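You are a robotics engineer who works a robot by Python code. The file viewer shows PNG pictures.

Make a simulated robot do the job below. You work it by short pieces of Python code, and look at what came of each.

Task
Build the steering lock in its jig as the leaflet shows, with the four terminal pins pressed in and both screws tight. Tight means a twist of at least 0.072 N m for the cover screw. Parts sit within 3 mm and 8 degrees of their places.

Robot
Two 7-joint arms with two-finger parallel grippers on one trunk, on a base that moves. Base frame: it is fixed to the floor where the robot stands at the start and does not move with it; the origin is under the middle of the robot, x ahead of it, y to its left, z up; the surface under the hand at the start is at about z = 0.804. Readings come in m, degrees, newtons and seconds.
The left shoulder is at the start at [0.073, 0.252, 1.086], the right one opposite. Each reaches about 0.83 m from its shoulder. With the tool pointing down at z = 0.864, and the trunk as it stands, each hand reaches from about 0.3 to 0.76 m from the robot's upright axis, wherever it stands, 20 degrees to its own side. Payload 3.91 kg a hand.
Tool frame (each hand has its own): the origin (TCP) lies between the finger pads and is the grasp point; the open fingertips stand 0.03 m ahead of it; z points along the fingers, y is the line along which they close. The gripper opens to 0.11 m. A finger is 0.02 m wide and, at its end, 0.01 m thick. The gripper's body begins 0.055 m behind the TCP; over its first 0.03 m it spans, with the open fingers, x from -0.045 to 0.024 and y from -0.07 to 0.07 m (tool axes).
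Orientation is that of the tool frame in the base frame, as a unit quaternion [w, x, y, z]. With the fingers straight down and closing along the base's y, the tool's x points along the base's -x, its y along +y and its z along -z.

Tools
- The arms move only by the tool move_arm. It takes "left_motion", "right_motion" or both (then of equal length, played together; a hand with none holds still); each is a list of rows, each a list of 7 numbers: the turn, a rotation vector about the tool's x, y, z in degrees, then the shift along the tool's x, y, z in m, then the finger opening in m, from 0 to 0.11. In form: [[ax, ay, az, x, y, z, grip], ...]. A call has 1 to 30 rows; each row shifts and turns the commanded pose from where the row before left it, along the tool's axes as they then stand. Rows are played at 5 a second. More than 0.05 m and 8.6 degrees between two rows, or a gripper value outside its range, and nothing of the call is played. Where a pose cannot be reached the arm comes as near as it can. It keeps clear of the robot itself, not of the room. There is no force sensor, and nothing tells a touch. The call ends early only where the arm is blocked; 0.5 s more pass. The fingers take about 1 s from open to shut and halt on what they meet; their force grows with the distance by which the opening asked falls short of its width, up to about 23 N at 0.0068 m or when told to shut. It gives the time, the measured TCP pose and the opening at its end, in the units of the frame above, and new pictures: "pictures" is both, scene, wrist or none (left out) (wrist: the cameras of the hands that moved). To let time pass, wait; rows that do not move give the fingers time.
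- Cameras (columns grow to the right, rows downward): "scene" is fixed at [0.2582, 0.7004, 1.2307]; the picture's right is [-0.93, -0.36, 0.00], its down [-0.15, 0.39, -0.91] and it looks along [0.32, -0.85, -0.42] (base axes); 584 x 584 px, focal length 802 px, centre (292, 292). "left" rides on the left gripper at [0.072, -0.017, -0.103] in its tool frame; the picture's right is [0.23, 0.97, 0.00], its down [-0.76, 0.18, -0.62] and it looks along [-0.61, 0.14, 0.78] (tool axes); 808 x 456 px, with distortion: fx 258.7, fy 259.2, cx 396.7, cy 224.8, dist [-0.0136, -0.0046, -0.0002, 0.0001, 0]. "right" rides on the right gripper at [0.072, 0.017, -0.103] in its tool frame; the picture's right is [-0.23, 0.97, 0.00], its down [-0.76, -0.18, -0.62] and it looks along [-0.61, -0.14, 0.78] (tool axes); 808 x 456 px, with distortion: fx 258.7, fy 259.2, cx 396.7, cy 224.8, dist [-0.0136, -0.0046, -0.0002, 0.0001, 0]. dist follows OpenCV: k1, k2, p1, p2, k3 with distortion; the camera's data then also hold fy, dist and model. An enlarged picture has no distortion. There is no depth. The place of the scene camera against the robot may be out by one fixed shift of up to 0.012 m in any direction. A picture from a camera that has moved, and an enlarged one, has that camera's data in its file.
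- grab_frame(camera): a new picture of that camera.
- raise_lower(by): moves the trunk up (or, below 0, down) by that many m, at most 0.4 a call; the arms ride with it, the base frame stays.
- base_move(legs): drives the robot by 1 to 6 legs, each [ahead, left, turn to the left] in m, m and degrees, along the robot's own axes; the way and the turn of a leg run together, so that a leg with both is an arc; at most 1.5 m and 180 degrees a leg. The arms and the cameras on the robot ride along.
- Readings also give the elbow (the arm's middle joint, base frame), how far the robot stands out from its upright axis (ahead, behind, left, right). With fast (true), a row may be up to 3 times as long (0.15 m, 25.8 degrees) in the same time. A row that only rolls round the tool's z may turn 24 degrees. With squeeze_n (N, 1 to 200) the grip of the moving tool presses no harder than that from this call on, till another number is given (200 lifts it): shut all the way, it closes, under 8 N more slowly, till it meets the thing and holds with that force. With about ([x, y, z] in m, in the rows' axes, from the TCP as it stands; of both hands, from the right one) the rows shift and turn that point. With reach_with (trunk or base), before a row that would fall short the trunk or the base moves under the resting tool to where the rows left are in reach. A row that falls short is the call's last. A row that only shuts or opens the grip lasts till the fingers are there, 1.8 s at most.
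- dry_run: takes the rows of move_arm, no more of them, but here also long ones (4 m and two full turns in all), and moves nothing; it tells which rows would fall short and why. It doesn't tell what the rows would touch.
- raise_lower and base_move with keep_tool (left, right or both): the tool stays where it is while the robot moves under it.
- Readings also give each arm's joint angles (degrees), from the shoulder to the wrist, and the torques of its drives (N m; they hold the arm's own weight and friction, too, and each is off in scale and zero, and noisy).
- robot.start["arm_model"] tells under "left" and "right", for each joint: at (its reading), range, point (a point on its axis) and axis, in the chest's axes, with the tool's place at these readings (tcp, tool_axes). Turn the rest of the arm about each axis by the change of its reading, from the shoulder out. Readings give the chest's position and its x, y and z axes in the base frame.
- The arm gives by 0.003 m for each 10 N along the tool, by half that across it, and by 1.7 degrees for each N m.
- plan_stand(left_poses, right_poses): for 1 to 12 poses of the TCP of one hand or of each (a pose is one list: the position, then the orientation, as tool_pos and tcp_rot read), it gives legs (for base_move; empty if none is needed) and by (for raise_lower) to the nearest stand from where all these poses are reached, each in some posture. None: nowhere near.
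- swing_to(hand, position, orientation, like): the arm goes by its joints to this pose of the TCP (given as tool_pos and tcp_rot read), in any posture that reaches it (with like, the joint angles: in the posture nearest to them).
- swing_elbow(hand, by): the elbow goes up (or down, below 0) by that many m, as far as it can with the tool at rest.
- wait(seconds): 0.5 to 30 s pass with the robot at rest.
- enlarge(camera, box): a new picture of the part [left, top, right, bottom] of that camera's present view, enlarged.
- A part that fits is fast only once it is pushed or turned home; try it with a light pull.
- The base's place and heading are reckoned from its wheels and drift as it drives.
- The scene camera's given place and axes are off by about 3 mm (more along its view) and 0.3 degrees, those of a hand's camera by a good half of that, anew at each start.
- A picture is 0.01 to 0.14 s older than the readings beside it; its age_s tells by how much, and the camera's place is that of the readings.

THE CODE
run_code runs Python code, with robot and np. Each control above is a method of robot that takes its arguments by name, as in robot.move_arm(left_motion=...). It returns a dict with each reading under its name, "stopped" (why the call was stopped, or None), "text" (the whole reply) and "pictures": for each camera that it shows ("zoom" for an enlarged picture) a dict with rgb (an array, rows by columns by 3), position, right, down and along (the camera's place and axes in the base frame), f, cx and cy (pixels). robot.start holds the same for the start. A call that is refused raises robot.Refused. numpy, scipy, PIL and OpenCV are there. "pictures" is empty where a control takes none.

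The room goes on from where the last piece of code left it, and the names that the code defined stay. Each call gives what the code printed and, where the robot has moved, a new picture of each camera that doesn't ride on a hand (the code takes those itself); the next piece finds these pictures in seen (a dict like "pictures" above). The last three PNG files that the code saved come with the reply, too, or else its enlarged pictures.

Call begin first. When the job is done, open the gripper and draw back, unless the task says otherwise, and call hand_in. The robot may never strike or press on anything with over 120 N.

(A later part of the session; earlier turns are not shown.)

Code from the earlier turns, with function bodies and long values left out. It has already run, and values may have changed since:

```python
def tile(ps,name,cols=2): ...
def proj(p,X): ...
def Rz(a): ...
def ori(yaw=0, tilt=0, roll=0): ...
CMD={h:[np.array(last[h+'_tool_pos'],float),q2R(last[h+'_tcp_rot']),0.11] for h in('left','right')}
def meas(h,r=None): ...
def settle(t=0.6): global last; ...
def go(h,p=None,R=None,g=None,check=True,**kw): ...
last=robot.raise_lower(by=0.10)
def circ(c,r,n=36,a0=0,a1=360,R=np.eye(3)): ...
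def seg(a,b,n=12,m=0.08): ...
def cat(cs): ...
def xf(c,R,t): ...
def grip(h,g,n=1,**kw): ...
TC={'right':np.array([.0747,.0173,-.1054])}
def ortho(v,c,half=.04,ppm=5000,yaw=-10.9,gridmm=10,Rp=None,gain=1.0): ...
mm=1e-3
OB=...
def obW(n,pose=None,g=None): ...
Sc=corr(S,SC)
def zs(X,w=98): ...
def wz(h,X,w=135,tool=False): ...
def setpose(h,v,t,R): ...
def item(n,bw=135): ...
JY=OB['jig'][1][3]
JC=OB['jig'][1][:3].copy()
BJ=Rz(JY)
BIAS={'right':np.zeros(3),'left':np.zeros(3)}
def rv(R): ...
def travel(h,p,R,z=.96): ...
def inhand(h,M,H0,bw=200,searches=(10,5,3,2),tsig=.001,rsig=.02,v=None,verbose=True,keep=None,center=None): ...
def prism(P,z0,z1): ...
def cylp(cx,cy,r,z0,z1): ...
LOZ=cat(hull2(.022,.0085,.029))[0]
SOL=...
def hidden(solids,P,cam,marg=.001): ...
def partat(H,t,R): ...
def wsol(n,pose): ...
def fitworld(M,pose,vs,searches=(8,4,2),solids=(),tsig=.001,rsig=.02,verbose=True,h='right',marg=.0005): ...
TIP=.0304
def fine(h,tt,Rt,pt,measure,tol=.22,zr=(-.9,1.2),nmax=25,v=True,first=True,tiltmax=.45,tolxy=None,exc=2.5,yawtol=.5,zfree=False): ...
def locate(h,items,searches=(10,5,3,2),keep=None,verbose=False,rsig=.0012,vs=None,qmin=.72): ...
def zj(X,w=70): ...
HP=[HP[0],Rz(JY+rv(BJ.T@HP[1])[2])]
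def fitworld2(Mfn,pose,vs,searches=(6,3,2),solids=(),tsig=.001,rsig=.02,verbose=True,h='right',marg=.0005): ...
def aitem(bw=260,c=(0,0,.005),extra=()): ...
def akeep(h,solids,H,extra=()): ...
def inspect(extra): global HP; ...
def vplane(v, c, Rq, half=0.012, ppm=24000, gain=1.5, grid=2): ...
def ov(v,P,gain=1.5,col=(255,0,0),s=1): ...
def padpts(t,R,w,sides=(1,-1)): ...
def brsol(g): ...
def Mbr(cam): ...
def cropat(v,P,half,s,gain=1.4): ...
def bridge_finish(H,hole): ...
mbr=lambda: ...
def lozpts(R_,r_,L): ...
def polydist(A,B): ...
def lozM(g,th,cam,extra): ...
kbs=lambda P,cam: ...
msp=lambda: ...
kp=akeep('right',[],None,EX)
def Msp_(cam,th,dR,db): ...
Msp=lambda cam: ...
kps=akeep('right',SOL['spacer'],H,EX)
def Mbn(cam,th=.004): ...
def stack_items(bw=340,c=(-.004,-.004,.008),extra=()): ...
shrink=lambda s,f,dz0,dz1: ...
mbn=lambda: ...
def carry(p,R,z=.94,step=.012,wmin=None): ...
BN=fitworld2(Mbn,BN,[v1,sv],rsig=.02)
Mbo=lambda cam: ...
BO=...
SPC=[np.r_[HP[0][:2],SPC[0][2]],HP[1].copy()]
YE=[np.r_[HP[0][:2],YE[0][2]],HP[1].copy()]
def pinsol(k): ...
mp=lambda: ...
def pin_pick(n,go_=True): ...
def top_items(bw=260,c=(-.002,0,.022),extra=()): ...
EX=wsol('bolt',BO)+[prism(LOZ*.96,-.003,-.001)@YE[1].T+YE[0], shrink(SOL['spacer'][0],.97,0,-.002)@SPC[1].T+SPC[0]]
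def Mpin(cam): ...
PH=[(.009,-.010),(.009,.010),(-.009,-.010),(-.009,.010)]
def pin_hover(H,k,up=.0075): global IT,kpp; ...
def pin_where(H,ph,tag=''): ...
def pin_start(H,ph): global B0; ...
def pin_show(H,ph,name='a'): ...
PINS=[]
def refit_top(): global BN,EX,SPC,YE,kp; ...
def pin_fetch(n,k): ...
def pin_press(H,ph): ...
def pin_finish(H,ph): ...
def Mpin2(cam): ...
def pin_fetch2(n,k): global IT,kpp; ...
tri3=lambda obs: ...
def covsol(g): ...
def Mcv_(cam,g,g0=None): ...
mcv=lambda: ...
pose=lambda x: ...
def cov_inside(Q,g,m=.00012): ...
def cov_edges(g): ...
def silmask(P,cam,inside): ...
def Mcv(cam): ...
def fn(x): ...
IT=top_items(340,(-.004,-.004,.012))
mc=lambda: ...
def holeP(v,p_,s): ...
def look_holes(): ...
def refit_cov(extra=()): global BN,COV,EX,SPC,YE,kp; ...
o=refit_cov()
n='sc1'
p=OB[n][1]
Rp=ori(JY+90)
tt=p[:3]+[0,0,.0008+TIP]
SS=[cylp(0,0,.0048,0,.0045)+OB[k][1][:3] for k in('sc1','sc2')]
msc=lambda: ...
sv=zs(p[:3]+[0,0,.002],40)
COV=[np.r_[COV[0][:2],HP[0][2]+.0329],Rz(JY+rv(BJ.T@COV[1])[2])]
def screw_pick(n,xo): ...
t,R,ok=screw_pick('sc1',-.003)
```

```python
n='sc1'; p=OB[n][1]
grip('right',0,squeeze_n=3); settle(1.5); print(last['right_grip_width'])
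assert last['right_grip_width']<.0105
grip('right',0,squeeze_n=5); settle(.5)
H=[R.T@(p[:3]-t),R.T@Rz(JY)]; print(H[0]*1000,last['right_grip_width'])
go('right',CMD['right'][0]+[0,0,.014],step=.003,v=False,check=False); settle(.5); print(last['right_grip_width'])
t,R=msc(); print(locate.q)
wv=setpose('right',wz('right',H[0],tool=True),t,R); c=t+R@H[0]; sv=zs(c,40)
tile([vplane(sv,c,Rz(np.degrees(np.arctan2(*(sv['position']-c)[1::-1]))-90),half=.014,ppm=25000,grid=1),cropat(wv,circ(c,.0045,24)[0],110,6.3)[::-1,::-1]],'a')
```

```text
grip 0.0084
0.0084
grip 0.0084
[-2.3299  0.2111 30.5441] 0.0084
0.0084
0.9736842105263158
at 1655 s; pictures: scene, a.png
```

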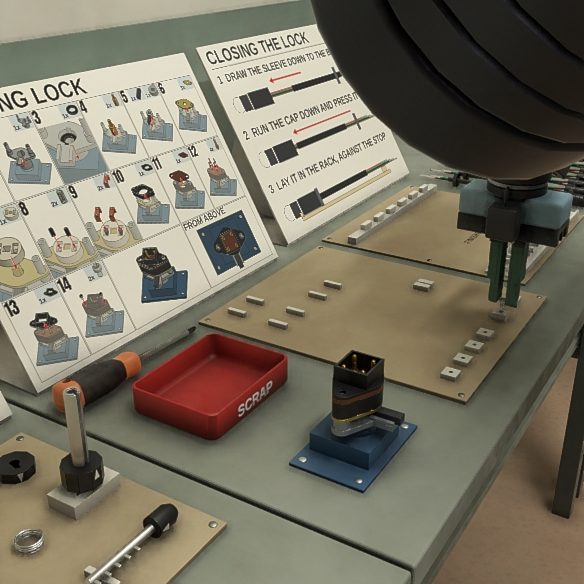

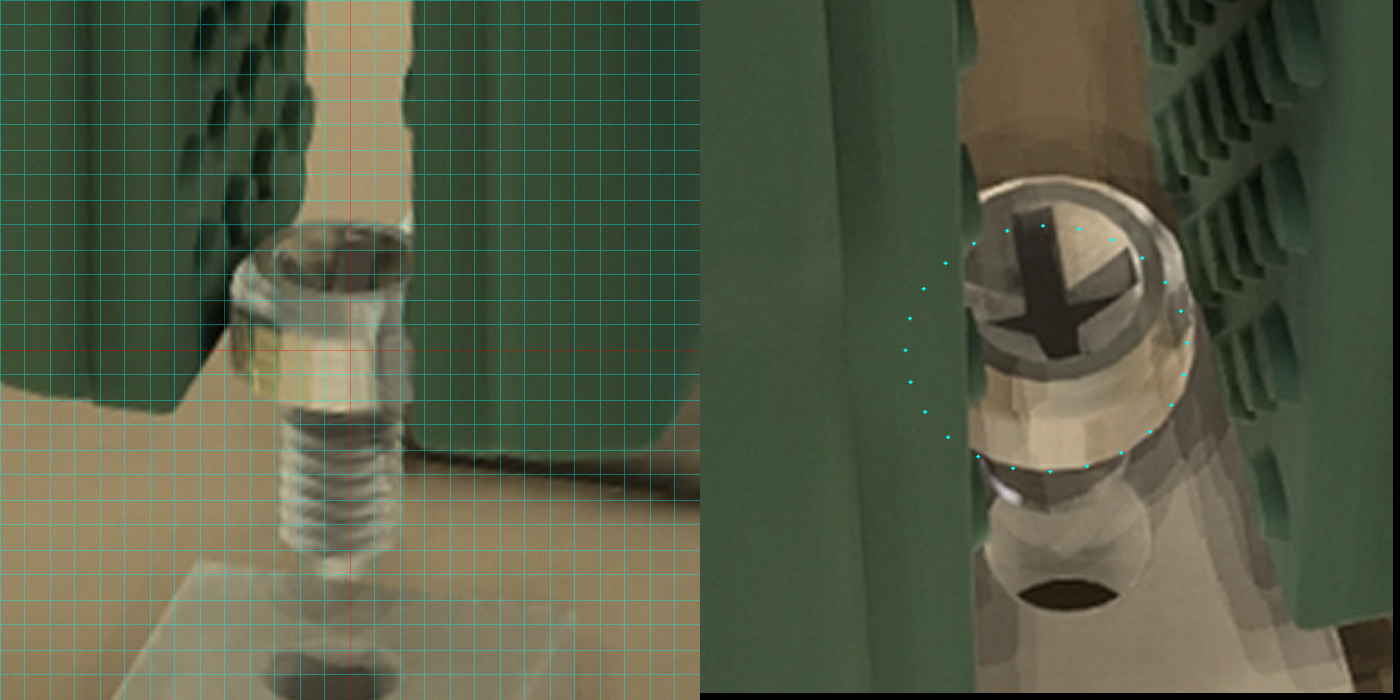

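```python
H=[np.array([H[0][0],.00007,H[0][2]]),H[1]]; SOL['screw']=[cylp(0,0,.0045,0,.004),cylp(0,0,.0025,-.009,0)]
def cov_items(bw=340,c=(-.004,-.004,.012)):
    p_,R_,_=CMD['right']; cam=p_+R_@TC['right']; M=Mcv(COV[1].T@(cam-COV[0])); k=abs(M[0][:,0])+abs(M[0][:,1])>0
    k&=~((abs(M[0][:,0])<.0145)&(abs(M[0][:,1])<.0155)); k&=np.hypot(M[0][:,0],abs(M[0][:,1])-.029)>.004
    return aitem(bw,c,[xf((M[0][k],M[1][k]),COV[1],COV[0])])
EXc=EX+[shrink(s,.97,.0005,.0008)@COV[1].T+COV[0] for s in SOL['cover']]
def screw_side(H):
    global IT,kps
    p=COV[0]+[0,0,.036+TIP]; d=Sc['position']-p; yaw=np.degrees(np.arctan2(d[1],d[0]))
    carry(p,ori(yaw),z=.925,step=.012)
    IT=cov_items(); kps=akeep('right',SOL['screw'],H,EXc)
    t,R=locate('right',IT,keep=kps,verbose=True); BIAS['right']=t-CMD['right'][0]; o=locate.o[0]
    wv=setpose('right',wz('right',H[0],135,tool=True),t,R); c=t+R@H[0]; sv=zj(c,50)
    return t,R,wv,sv,o
t,R,wv,sv,o=screw_side(H); c=t+R@H[0]; print(last['right_grip_width'])
tile([vplane(sv,c,Rz(np.degrees(np.arctan2(*(sv['position']-c)[1::-1]))-90),half=.012,ppm=30000,grid=1),ov(*o[:2])[::-1,::-1]],'a')
```

```text
locate q 0.76 n 147 shift [ 0.3  0.3 -0.6] sd [0.04 0.1  0.31]
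0.0084
at 1663 s; pictures: scene, a.png
```

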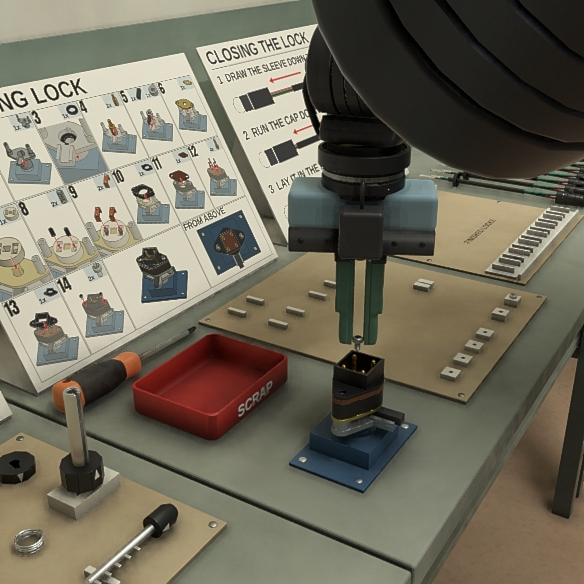

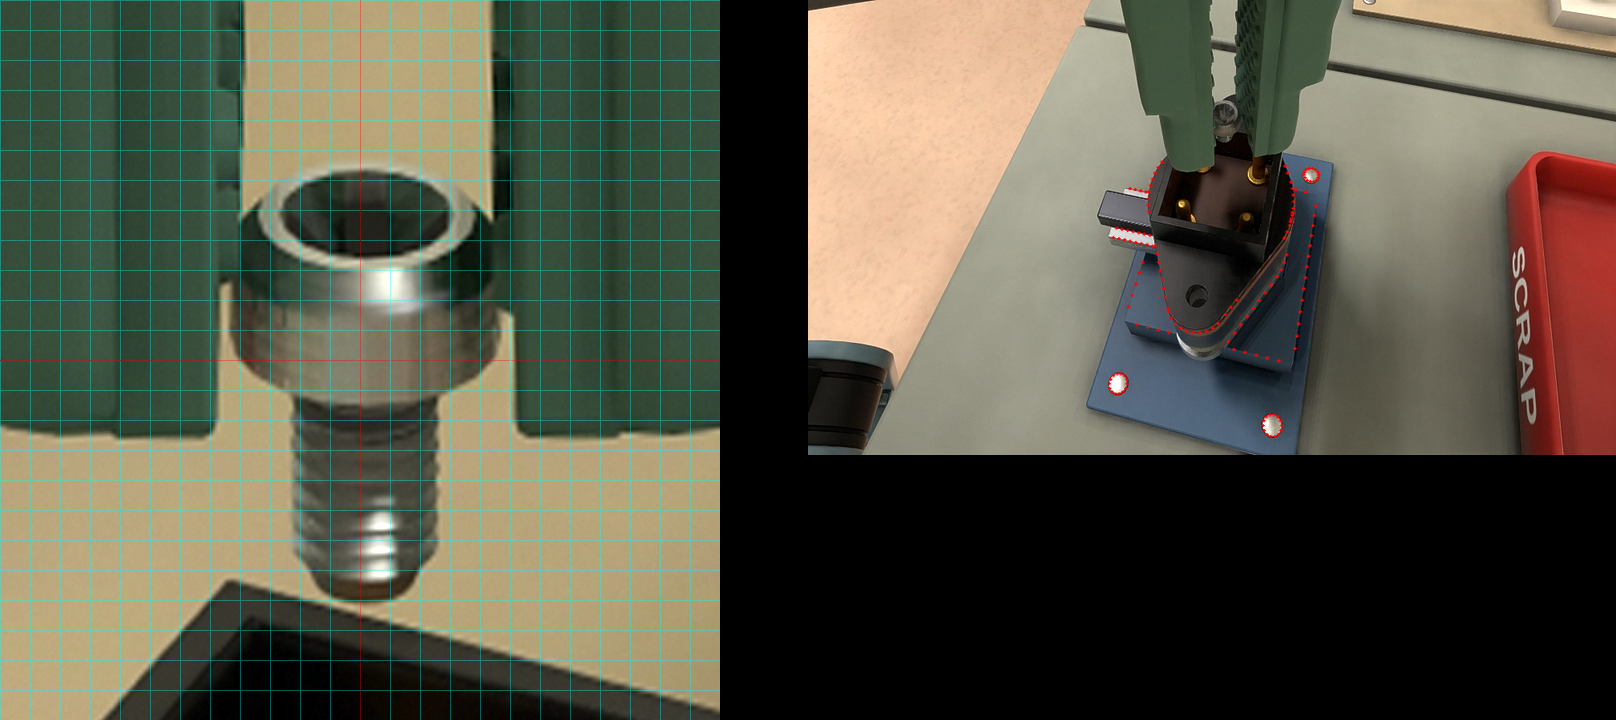

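```python
def Mscrew(cam):
    az=np.degrees(np.arctan2(cam[1],cam[0])); el=np.degrees(np.arctan2(cam[2],np.hypot(cam[0],cam[1]))); a_=np.radians(az)
    sd=lambda r,z0,z1,n:[seg((-s*r*np.sin(a_),s*r*np.cos(a_),z0),(-s*r*np.sin(a_),s*r*np.cos(a_),z1),n,0) for s in(1,-1)]
    cs=[circ((0,0,0),.0045,16,az-75,az+75),circ((0,0,.004),.0036,24),circ((0,0,.004),.00285,20)]
    cs+=sd(.00242,-.0035,-.0068,6)+[circ((0,0,-.008),.0017,5,az-40,az+40)]
    return cat(cs)
def jig_items(bw=340,c=(-.004,-.004,.0)):
    return aitem(bw,c,[])
def hole_item(s):
    c=COV[0]+COV[1]@[0,s*.029,0]; return (c,135,circ(c,.00297,28))
def screw_hover(H,s,up=.003):
    global IT,kps,msr
    ph=(HP[0]+HP[1]@[0,s*.029,.0329]+COV[0]+COV[1]@[0,s*.029,0])/2; Rt=ori(JY+90); tip=H[0]+[0,0,.008]; tt=ph+[0,0,up]-Rt@tip
    go('right',np.r_[tt[:2],CMD['right'][0][2]],Rt,step=.012,astep=5,v=False); go('right',tt+[0,0,.008],step=.008,v=False); settle(.5)
    IT=jig_items(); kps=akeep('right',SOL['screw'],H,EXc); msr=lambda:locate('right',IT,keep=kps)
    t,R=msr(); BIAS['right']=t-CMD['right'][0]; print(locate.q,locate.sd*1000)
    t,R,ok=fine('right',tt,Rt,tip,msr,tol=.5,zr=(-.8,1.2)); print(locate.q,locate.sd*1000,last['right_grip_width'])
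    screw_show(H,s,t,R); return ph,t,R
def screw_show(H,s,t,R,name='a'):
    c=COV[0]+COV[1]@[0,s*.029,0]; a,b=partat(H,t,R); wv=setpose('right',wz('right',(a+c)/2),t,R); sv=zj((a+c)/2,50); ims=[]
    for v in(wv,sv):
        ims.append(np.vstack([xf(Mscrew(b.T@(v['position']-a)),b,a)[0],circ(c,.00297,28)[0]]))
    tile([cropat(wv,ims[0],110,7,1.8)[::-1,::-1],cropat(sv,ims[1],190,4.05,1.6)],name)
ph,t,R=screw_hover(H,-1)
```

```text
0.8941176470588236 [0.0388 0.0967 0.2188 2.756  0.6321 0.5842]
fine True iters 3 e [-0.23 -0.15  0.48] rot [ 0.34 -0.26 -0.23]
0.8846153846153846 [0.045  0.0854 0.1634 2.0169 1.3837 0.6428] 0.0084
at 1671 s; pictures: scene, a.png
```

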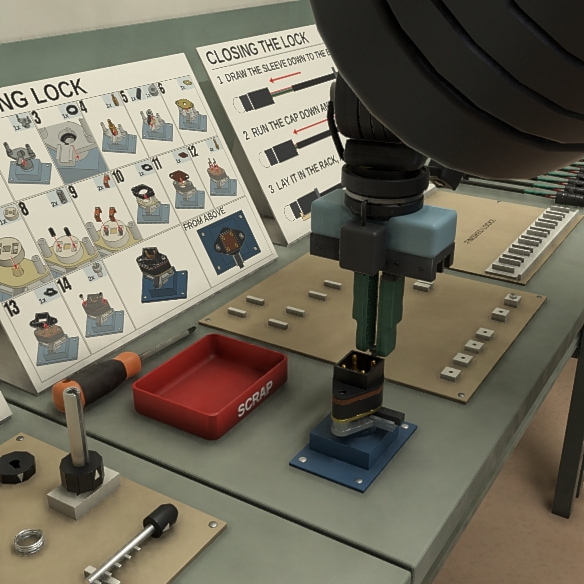

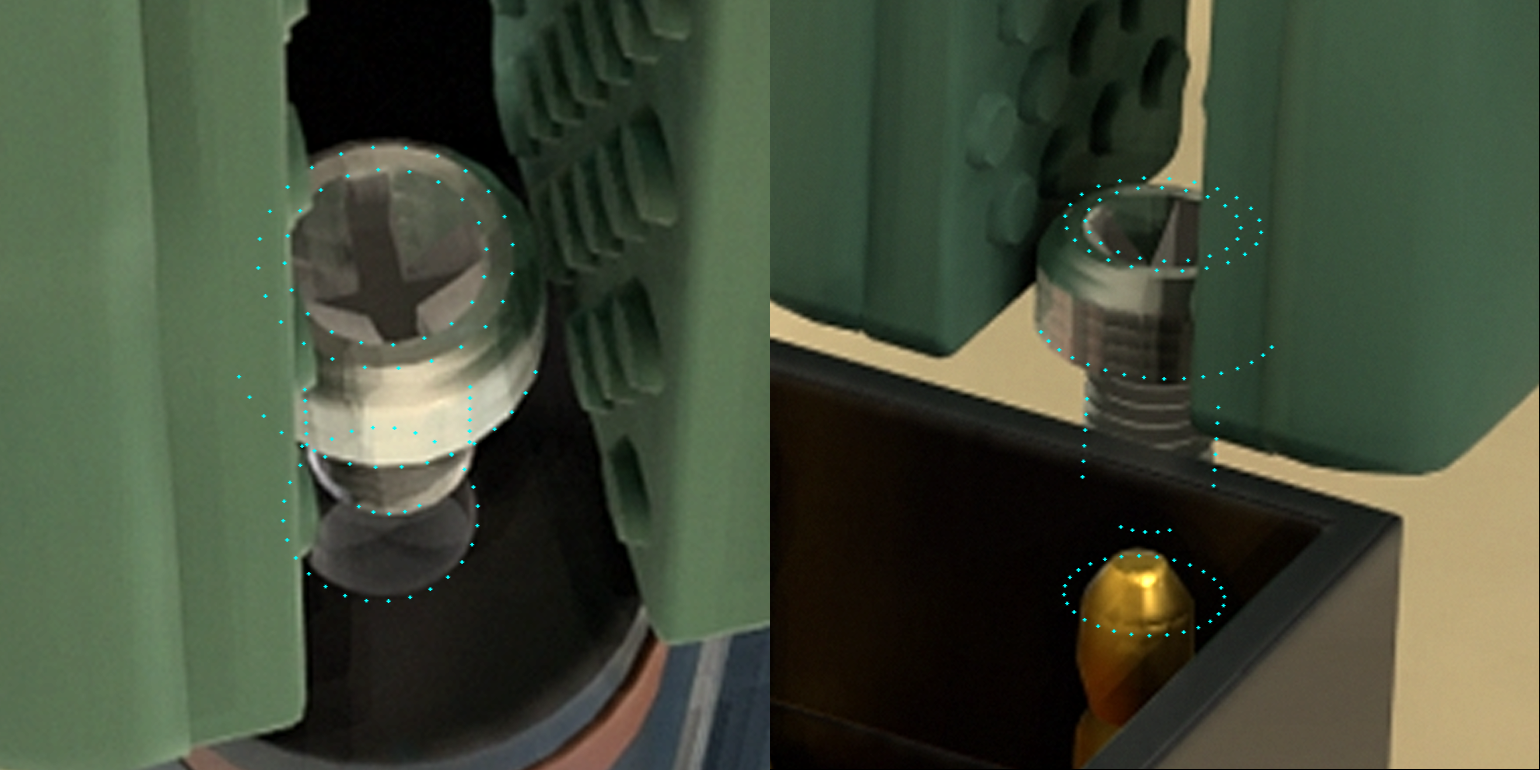

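```python
def screw_in(H,s,ph):
    global B0
    Rt=ori(JY+90); tip=H[0]+[0,0,.008]; tt=ph+[0,0,.0014]-Rt@tip
    t,R,ok=fine('right',tt,Rt,tip,msr,tol=.25,zr=(-.8,.9),nmax=30); assert ok
    B0=t-CMD['right'][0]; e=BJ.T@(t+R@tip-ph)*1000; print('hover',e.round(2))
    for d in (e[2]+3.0,1.2,1.2,1.2):
        go('right',CMD['right'][0]+[0,0,-d*mm],v=False,check=False); settle(.5)
        t,R=msr(); e=BJ.T@(t+R@tip-ph)*1000; dev=(t-CMD['right'][0]-B0)*1000
        Hn=inhand('right',Mscrew(H[1].T@(TC['right']-H[0])),H,135,verbose=False,rsig=.01,searches=(6,3,2))
        print('tip',e.round(2),'dev',dev.round(2),'q %.2f'%locate.q,'slip',((Hn[0]-H[0])*1000).round(2),np.linalg.norm(rv(Hn[1]@H[1].T)).round(1),last['right_grip_width'],last['right_joint torques'])
        if dev[2]>1.2 or np.linalg.norm(Hn[0]-H[0])>.0006: break
    screw_show(H,s,t,R); return t,R
t,R=screw_in(H,-1,ph)
```

```text
fine True iters 29 e [ 0.13 -0.2  -0.5 ] rot [-0.11 -0.28 -0.25]
hover [ 0.22 -0.08  0.9 ]
tip [-0.11  0.78 -4.39] dev [-0.17  0.87 -1.39] q 0.94 slip [-0.13 -0.07  0.21] 0.4 0.0084 [21.02, -1.05, 8.63, 0.39, -0.05, 0.12, -0.02]
tip [ 0.01  0.15 -4.17] dev [-0.19  0.26  0.03] q 0.96 slip [-0.22 -0.07  0.36] 0.2 0.0084 [19.58, -1.25, 8.01, 0.45, 0.04, 0.35, -0.01]
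tip [ 0.38 -0.   -4.23] dev [0.28 0.06 1.17] q 0.94 slip [-0.23 -0.08  0.37] 0.1 0.0084 [19.05, -0.83, 7.73, 0.61, 0.1, 0.29, -0.02]
tip [ 0.32  0.16 -4.57] dev [0.24 0.21 2.02] q 0.93 slip [-0.17 -0.08  0.24] 0.2 0.0084 [18.03, -0.67, 6.8, 0.52, 0.07, 0.25, -0.04]
at 1714 s; pictures: scene, a.png
```

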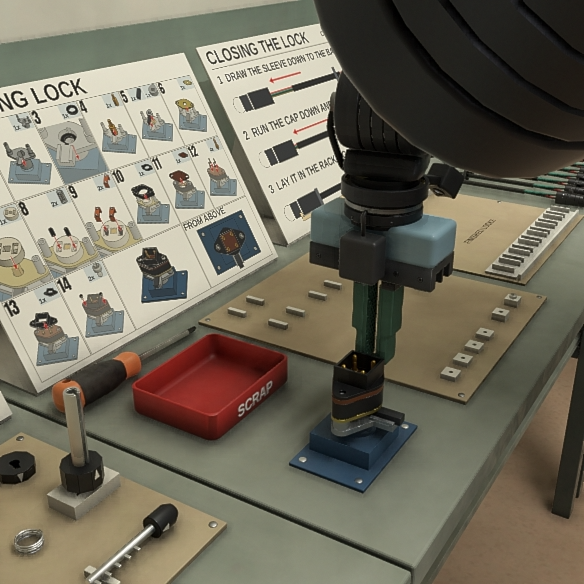

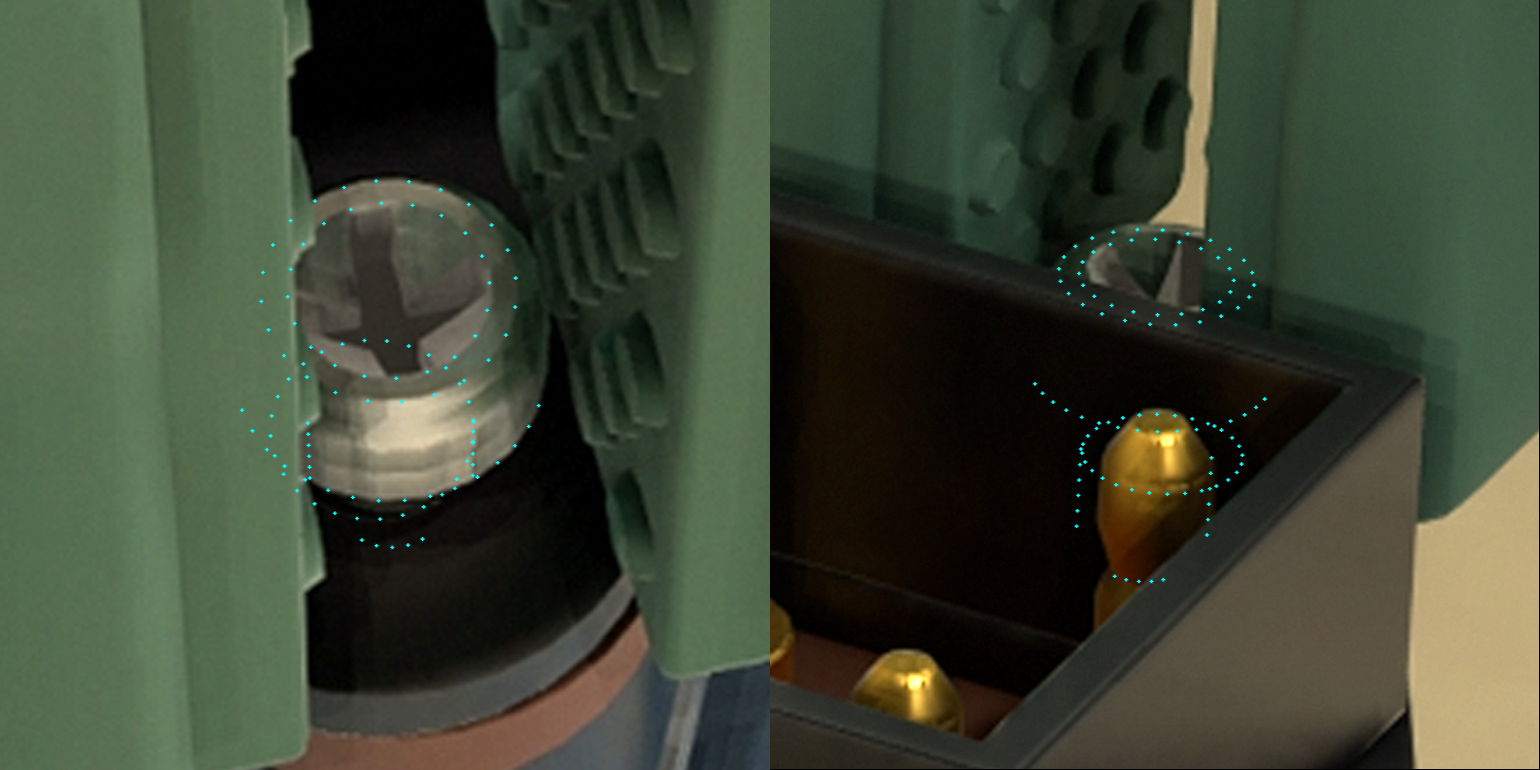

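```python
go('right',CMD['right'][0]+[0,0,.002],v=False,check=False); settle(.5)
grip('right',.016,squeeze_n=8); settle(1.)
go('right',CMD['right'][0]+[0,0,.035],step=.006,v=False); settle(.5)
S1=[HP[0]+HP[1]@[0,-.029,.0329+.0037],Rz(JY)]; EXc=EXc+wsol('screw',S1); kps=akeep('right',[],None,EXc)
t,R=msr(); wv=setpose('right',wz('right',S1[0]),t,R); sv=zj(S1[0],50)
tile([cropat(wv,xf(Mscrew(BJ.T@(wv['position']-S1[0])),BJ,S1[0])[0],110,7,1.8)[::-1,::-1],cropat(sv,xf(Mscrew(BJ.T@(sv['position']-S1[0])),BJ,S1[0])[0],190,4.05,1.6)],'b')
n='sc2'; p=OB[n][1]; Rp=ori(JY+90); tt=p[:3]+[0,0,.0008+TIP]-Rp@[.004,0,0]
travel('right',tt+[0,0,.03],Rp,z=.95); grip('right',.03,squeeze_n=12); settle(.5)
SS=SS[1:]; msc=lambda:locate('right',[item('sc2',135),item('r2',135),item('sc1',135)],keep=lambda P,cam:~hidden(SS,P,cam,.0004),rsig=.002)
t,R=msc(); BIAS['right']=t-CMD['right'][0]; print(locate.q,locate.sd*1000,BIAS['right']*1000)
t,R,ok=screw_pick('sc2',.004)
```

```text
grip 0.0165
grip 0.0303
0.7926829268292683 [0.0142 0.0285 0.0709 0.8893 1.3905 0.2744] [ 2.2649  3.1226 -4.3957]
grip 0.0263
fine True iters 1 e [-0.5   0.    0.43] rot [ 0.01  0.2  -0.22]
0.782051282051282
fine True iters 3 e [0.34 0.21 0.26] rot [ 0.12  0.21 -0.23]
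0.8615384615384616 True
[[-0.36  1.11  0.13]
 [-1.53  0.33 -0.37]
 [-0.69  0.22  0.21]
 [ 0.34  0.21  0.26]]
at 1732 s; pictures: scene, b.png, a.png
```

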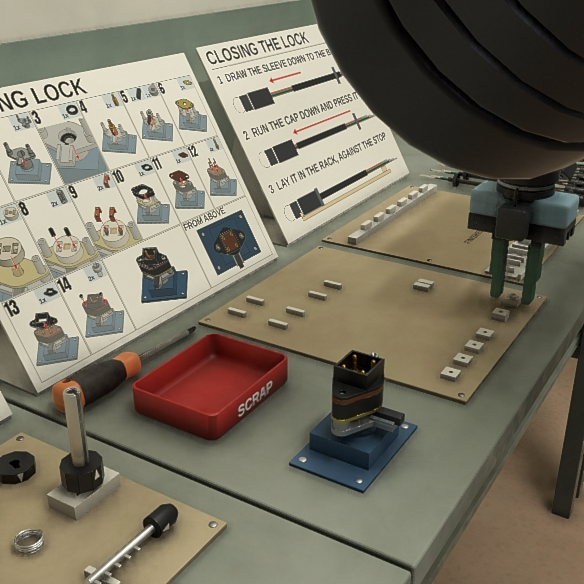

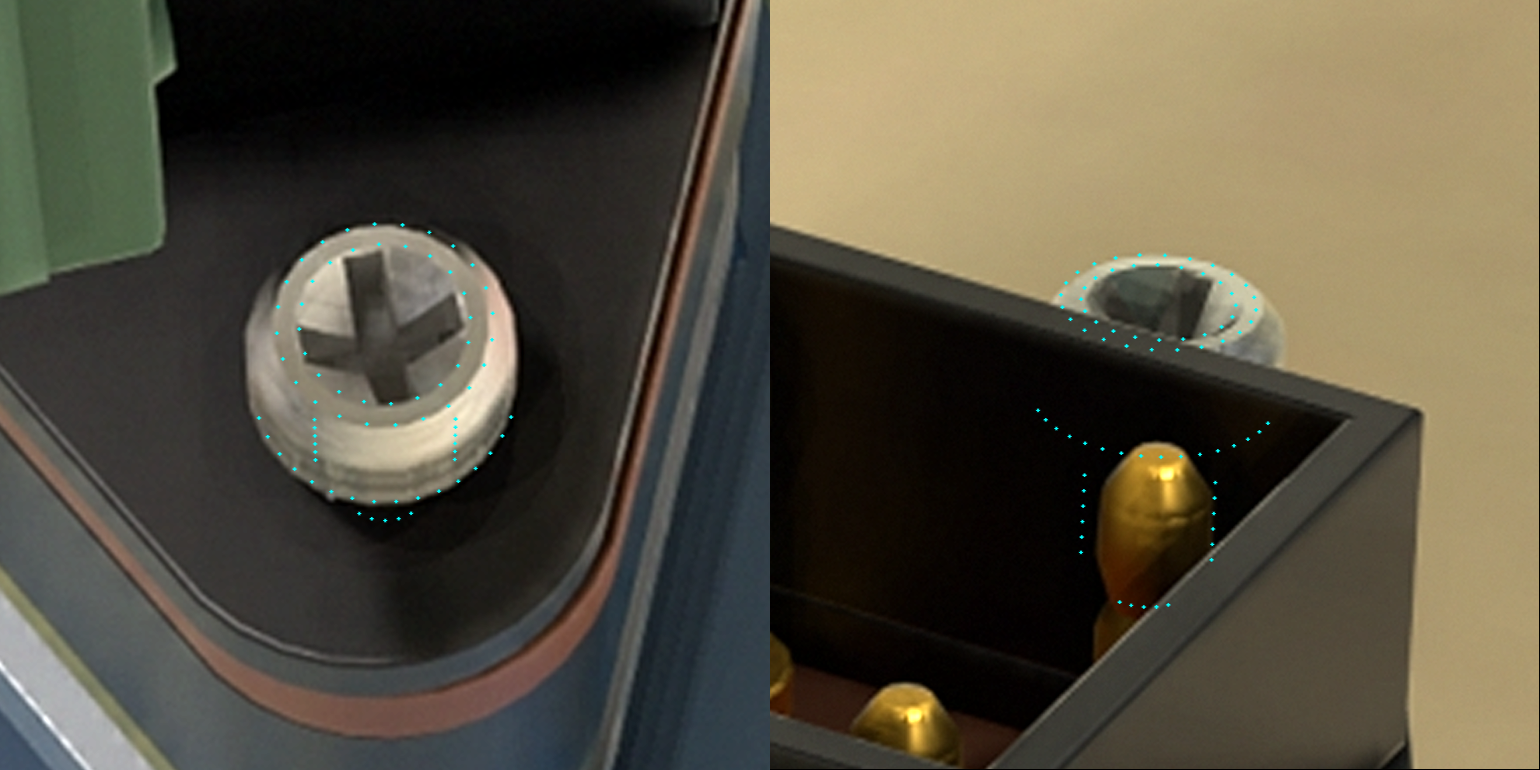

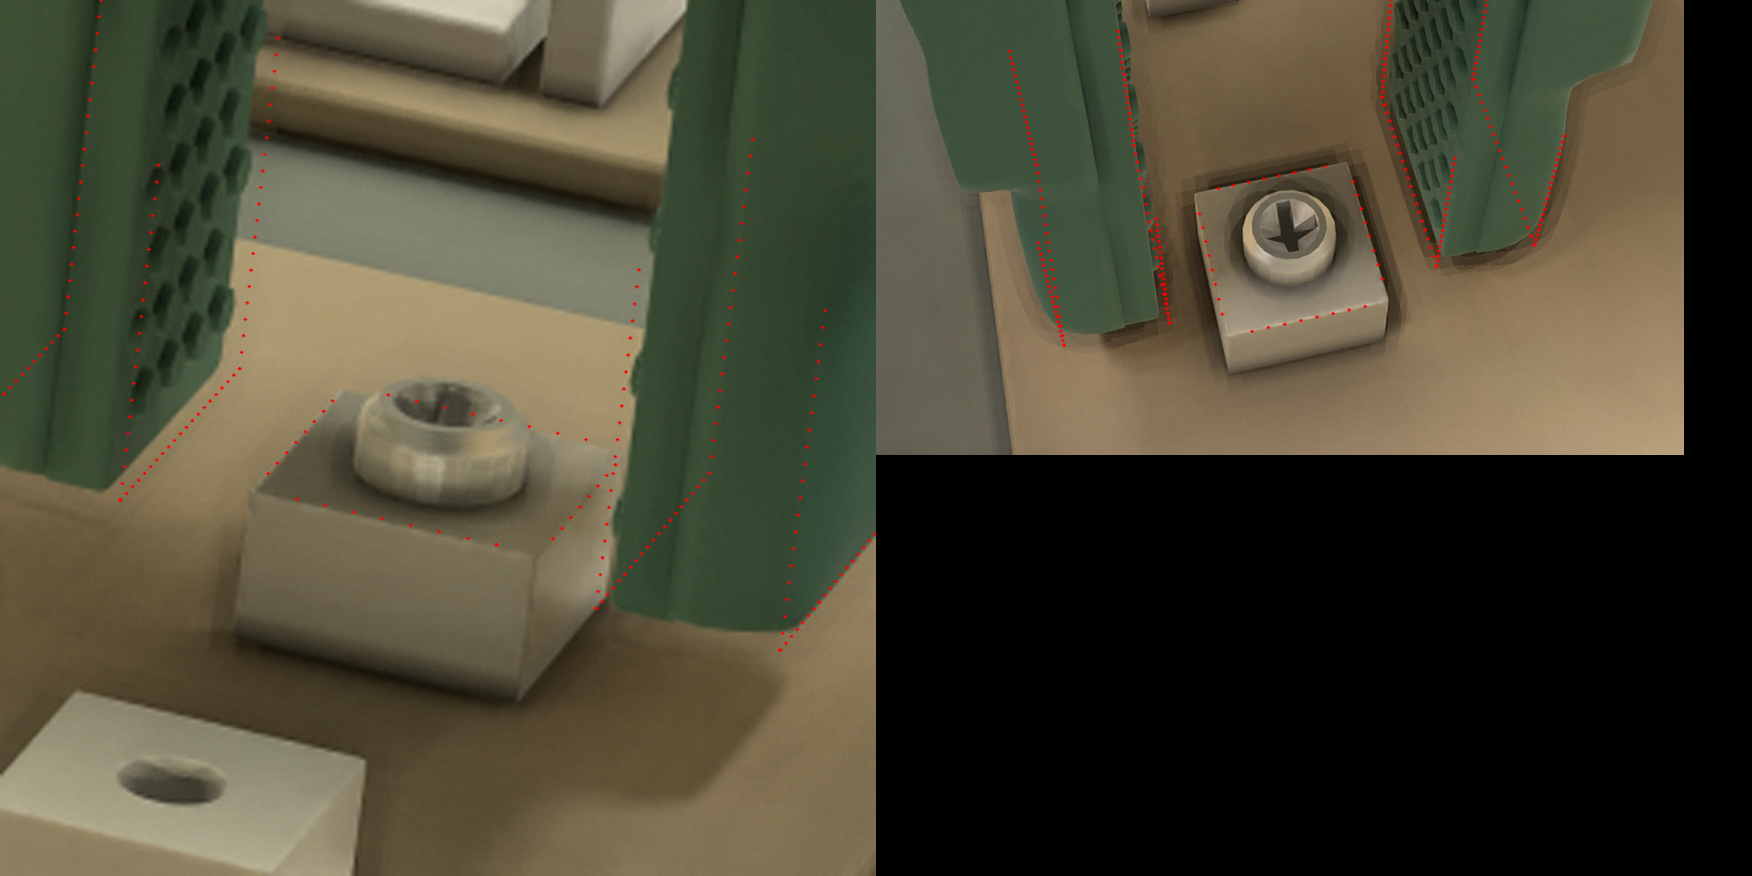

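```python
import inspect as _insp
p=OB['sc2'][1]; grip('right',0,squeeze_n=3); settle(1.5); print(last['right_grip_width'])
grip('right',0,squeeze_n=5); settle(.5)
H=[R.T@(p[:3]-t),R.T@Rz(JY)]; H[0][1]=.00007; print(H[0]*1000)
go('right',CMD['right'][0]+[0,0,.014],step=.002,v=False); settle(.5); print(last['right_grip_width'])
Hn=inhand('right',Mscrew(H[1].T@(TC['right']-H[0])),H,135,verbose=True,rsig=.01,searches=(6,3,2))
print(((Hn[0]-H[0])*1000).round(2), rv(Hn[1]@H[1].T))
t,R=meas('right'); t=t+BIAS['right']
wv=setpose('right',wz('right',H[0],135,tool=True),t,R); a,b=partat(H,t,R)
sv=zs(a,50)
tile([cropat(wv,xf(Mscrew(b.T@(wv['position']-a)),b,a)[0],110,7,1.8)[::-1,::-1], ov(sv,a[None],s=1.3)],'a')
```

```text
grip 0.0083
0.0083
grip 0.0083
[ 4.3657  0.07   31.0555]
0.0083
fit n 59 med 0.3 inl 0.95
in hand [ 4.29 -0.   31.06] shift [-0.08 -0.07  0.01] turn [0.35 0.38 0.  ] sd [0.2  0.06 0.4  0.33 0.21 0.51]
[-0.08 -0.07  0.01] [0.3475 0.3815 0.0023]
at 1738 s; pictures: scene, a.png
```

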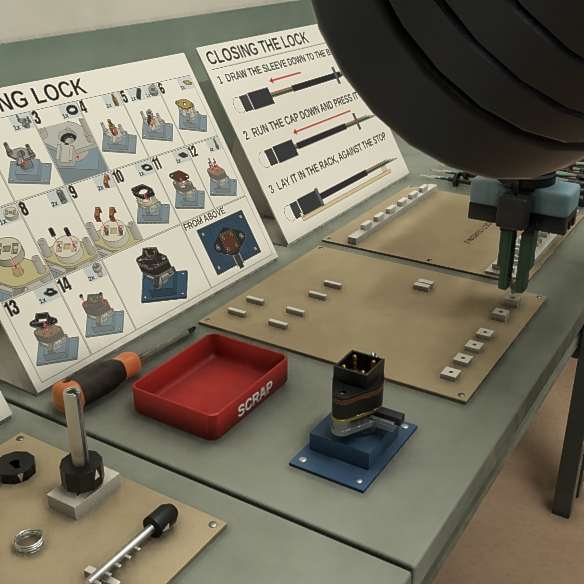

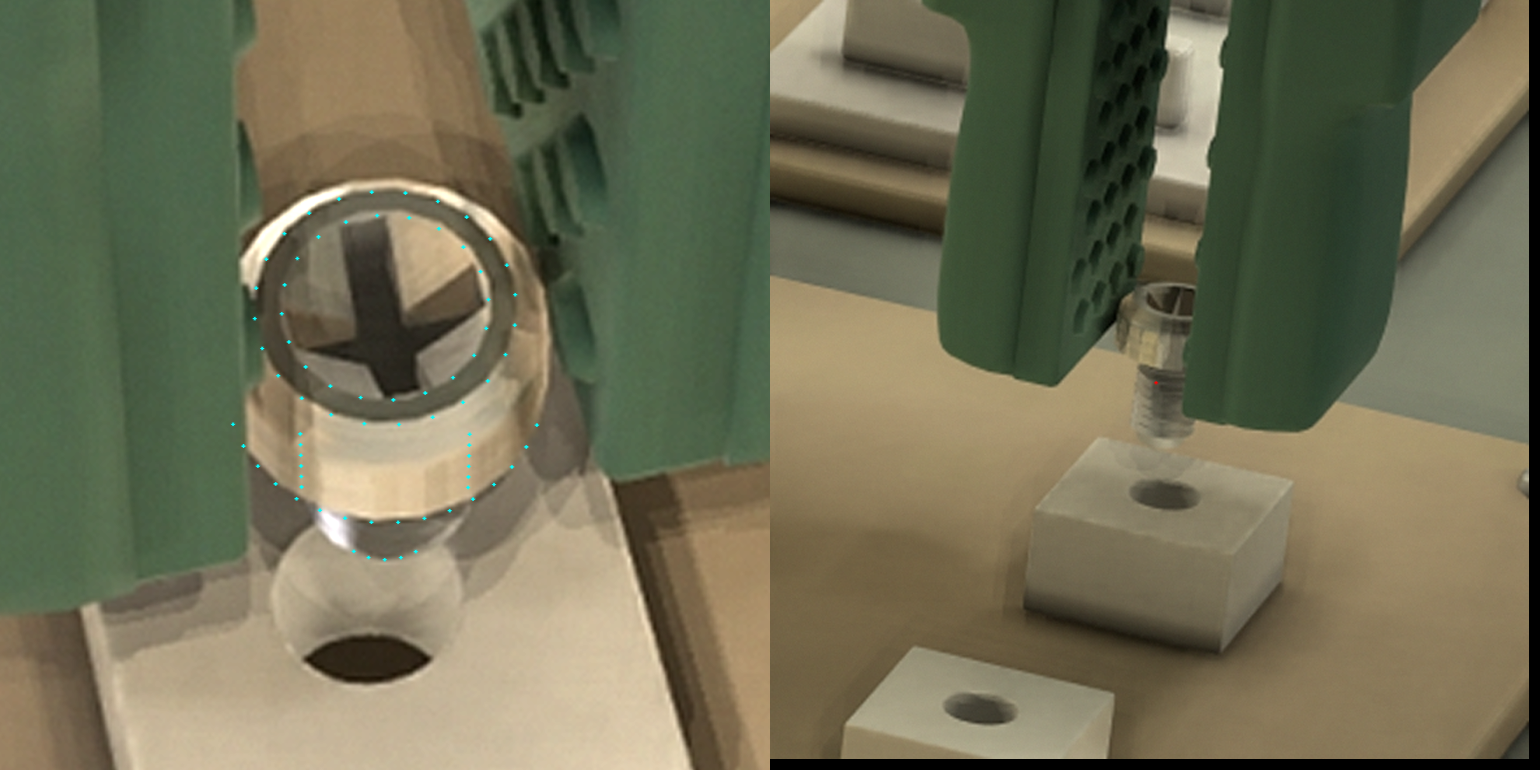

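```python
H=[(H[0]+Hn[0])/2,H[1]]
carry(COV[0]+COV[1]@[0,.029,0]+[0,0,.036+TIP],ori(JY+90),z=.925)
ph,t,R=screw_hover(H,+1)
print(BJ.T@(t+R@(H[0]+[0,0,.008])-ph)*1000)
```

```text
0.9157894736842105 [0.0387 0.0313 0.1321 0.6751 1.4417 0.495 ]
fine True iters 2 e [-0.33 -0.03 -0.63] rot [-0.2   0.45 -0.15]
0.9444444444444444 [0.0483 0.0445 0.1648 1.2647 1.709  0.7559] 0.0083
[-0.2531 -0.2142  2.3669]
at 1753 s; pictures: scene, a.png
```

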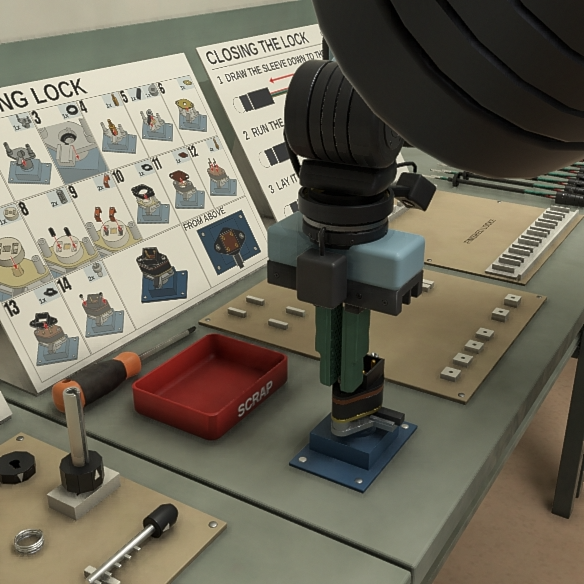

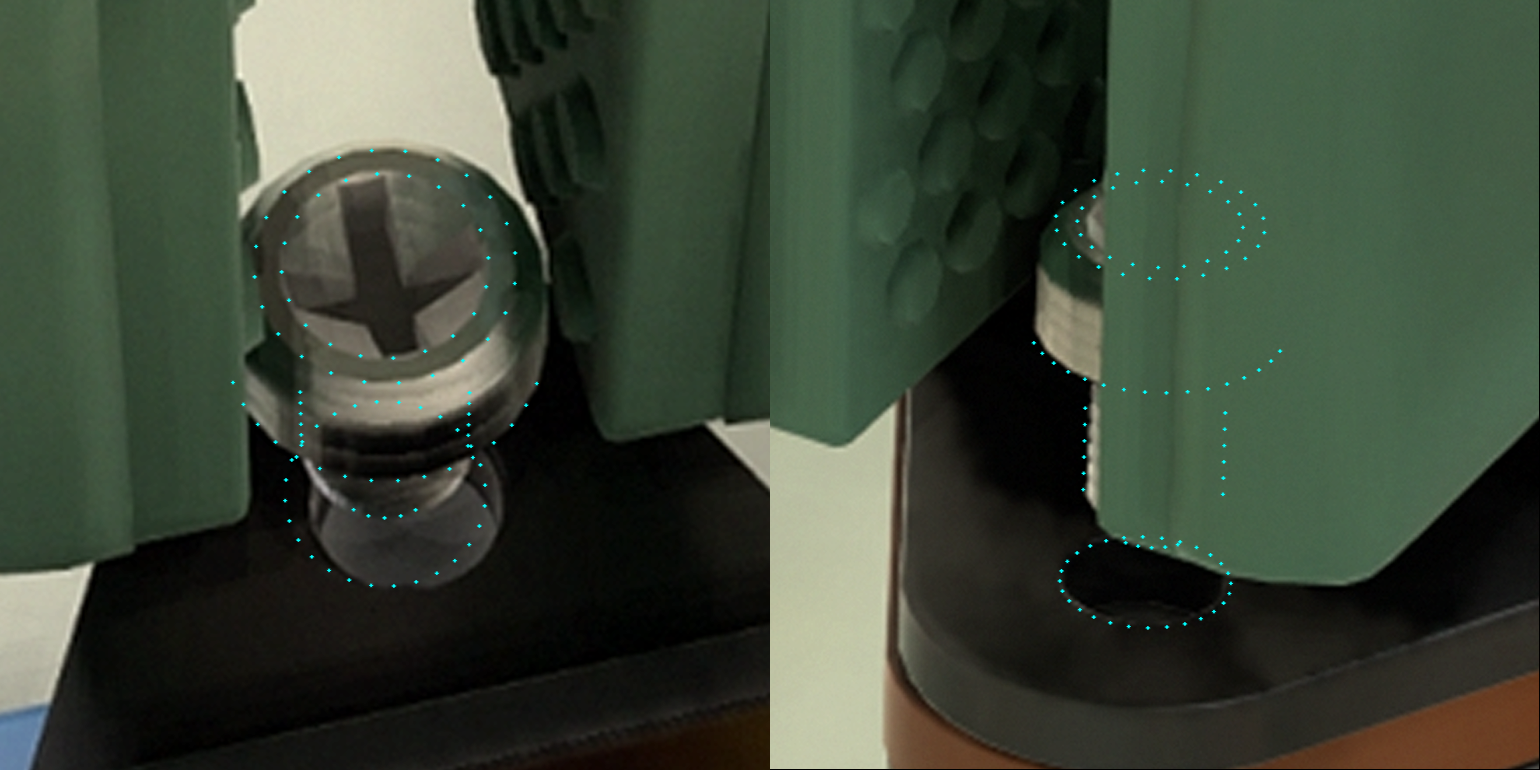

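```python
c=COV[0]+COV[1]@[0,.029,0]; ch=HP[0]+HP[1]@[0,.029,.0329]
print('cover hole',BJ.T@(c-JC)*1000,'housing',BJ.T@(ch-JC)*1000,'ph',BJ.T@(ph-JC)*1000)
go('right',CMD['right'][0]+[0,0,.007],step=.004,v=False); settle(.5)
t,R=msr(); print(locate.q, locate.sd*1000)
wv=setpose('right',wz('right',c),t,R); sv=zj(c,50)
def ortho2(v,c,half=.008,N=640,gain=2.):
    import cv2
    g=np.linspace(-half,half,N); X,Y=np.meshgrid(g,g)
    P=c+(-Y.ravel())[:,None]*BJ[:,0]+(-X.ravel())[:,None]*BJ[:,1]
    uv=proj(v,P); im=cv2.remap(v['rgb'],uv[:,0].reshape(N,N).astype('f4'),uv[:,1].reshape(N,N).astype('f4'),cv2.INTER_CUBIC)
    im=np.clip(255*(im/255.)**(1/gain),0,255).astype('u1').copy()
    k=N/(2*half)
    cv2.circle(im,(N//2,N//2),int(.00297*k),(0,255,255),1); cv2.circle(im,(N//2,N//2),2,(0,255,255),-1)
    return im
tile([ortho2(wv,c),ortho2(sv,c)],'a')
```

```text
cover hole [-0.6234 28.6725 49.83  ] housing [-0.3406 28.6268 49.83  ] ph [-0.482  28.6496 49.83  ]
0.9479166666666666 [0.0449 0.0396 0.157  0.9973 1.606  0.5815]
at 1754 s; pictures: scene, a.png
```

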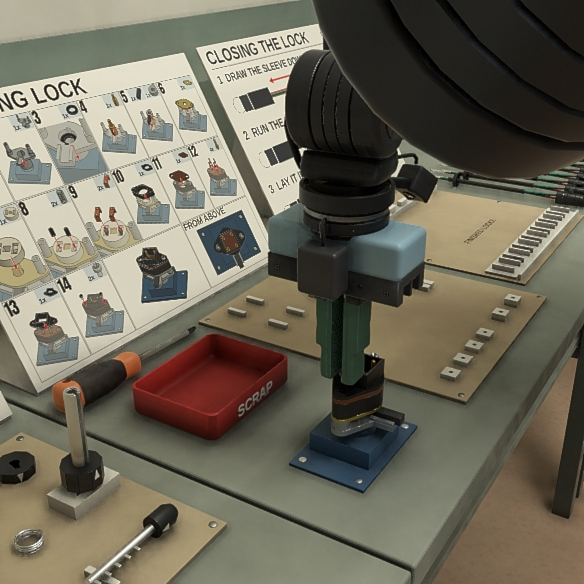

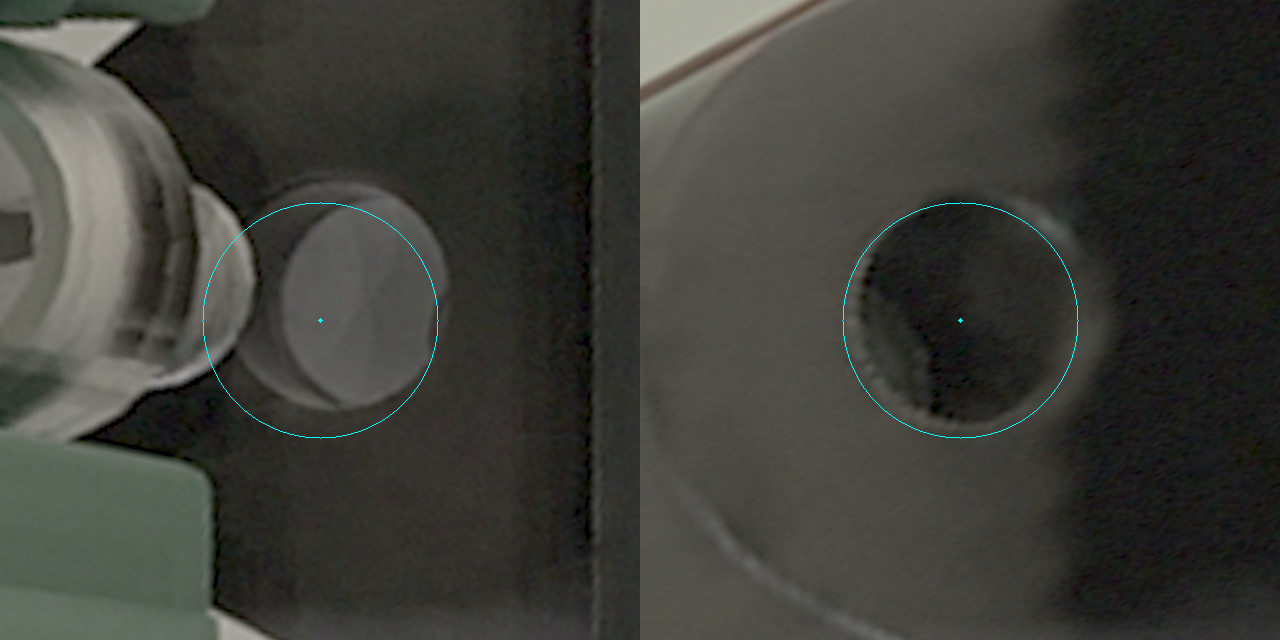

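```python
ph=c+BJ@np.array([.00052,-.00033,0])
Rt=ori(JY+90); tip=H[0]+[0,0,.008]
t,R,ok=fine('right',ph+[0,0,.003]-Rt@tip,Rt,tip,msr,tol=.5,zr=(-.8,1.2))
t,R=screw_in(H,+1,ph)
```

```text
fine True iters 1 e [ 0.    0.22 -0.76] rot [-0.16 -0.03 -0.14]
fine True iters 0 e [-0.01  0.23 -0.34] rot [-0.22 -0.05 -0.15]
hover [-0.14  0.18  1.06]
tip [-1.7   0.44 -2.89] dev [-2.2   0.33  0.14] q 0.86 slip [ 0.27 -0.01 -0.11] 0.5 0.0083 [19.97, -0.68, 7.43, 0.3, 0.01, 0.02, -0.01]
tip [-1.1   0.23 -3.95] dev [-1.6  -0.14  0.3 ] q 0.87 slip [ 2.53  0.68 -4.58] 0.6 0.0083 [19.88, -1.62, 7.41, 0.57, 0.07, -0.01, 0.01]
at 1761 s; pictures: scene, a.png
```

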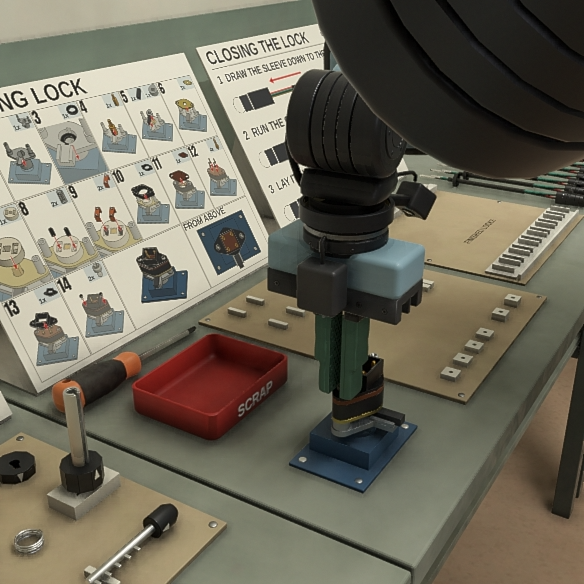

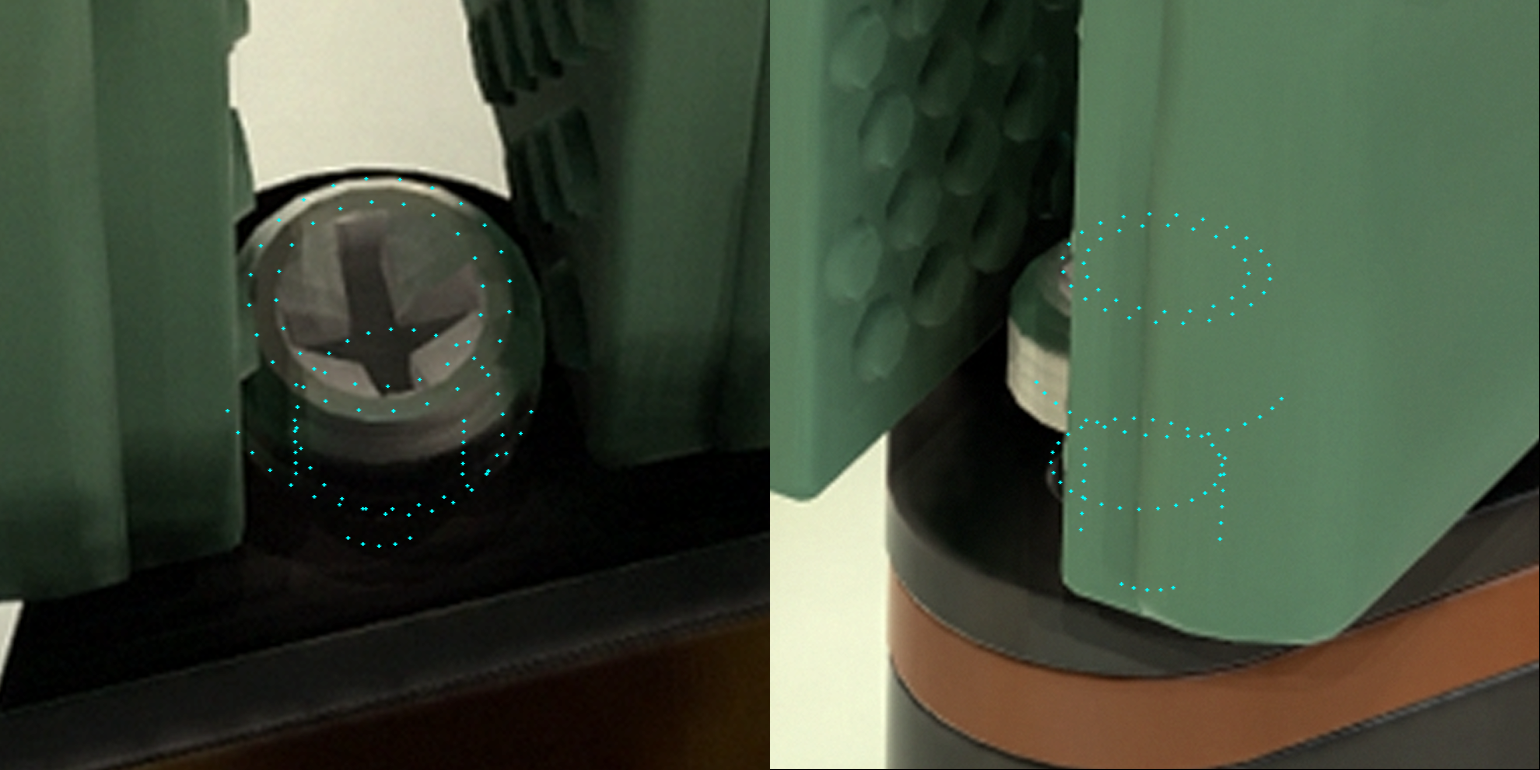

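```python
S2=list(partat(H,t,R))
grip('right',.016); settle(.6)
go('right',CMD['right'][0]+[0,0,.035],step=.005,v=False); settle(.5)
IT=jig_items(); t,R=locate('right',IT); print(locate.q); BIAS['right']=t-CMD['right'][0]
a=ph+[0,0,.0037]; b=Rz(JY)
wv=setpose('right',wz('right',a),t,R); sv=zj(a,50); ims=[]
for v in(wv,sv): ims.append(xf(Mscrew(b.T@(v['position']-a)),b,a)[0])
tile([cropat(wv,ims[0],110,7,1.8)[::-1,::-1],cropat(sv,ims[1],190,4.05,1.6)],'a')
```

```text
grip 0.0166
  locate q 0.39 n 358 shift [ 0.1 -0.8  0.3] sd [0.04 0.05 0.22]
0.39385474860335196
at 1765 s; pictures: scene, a.png
```

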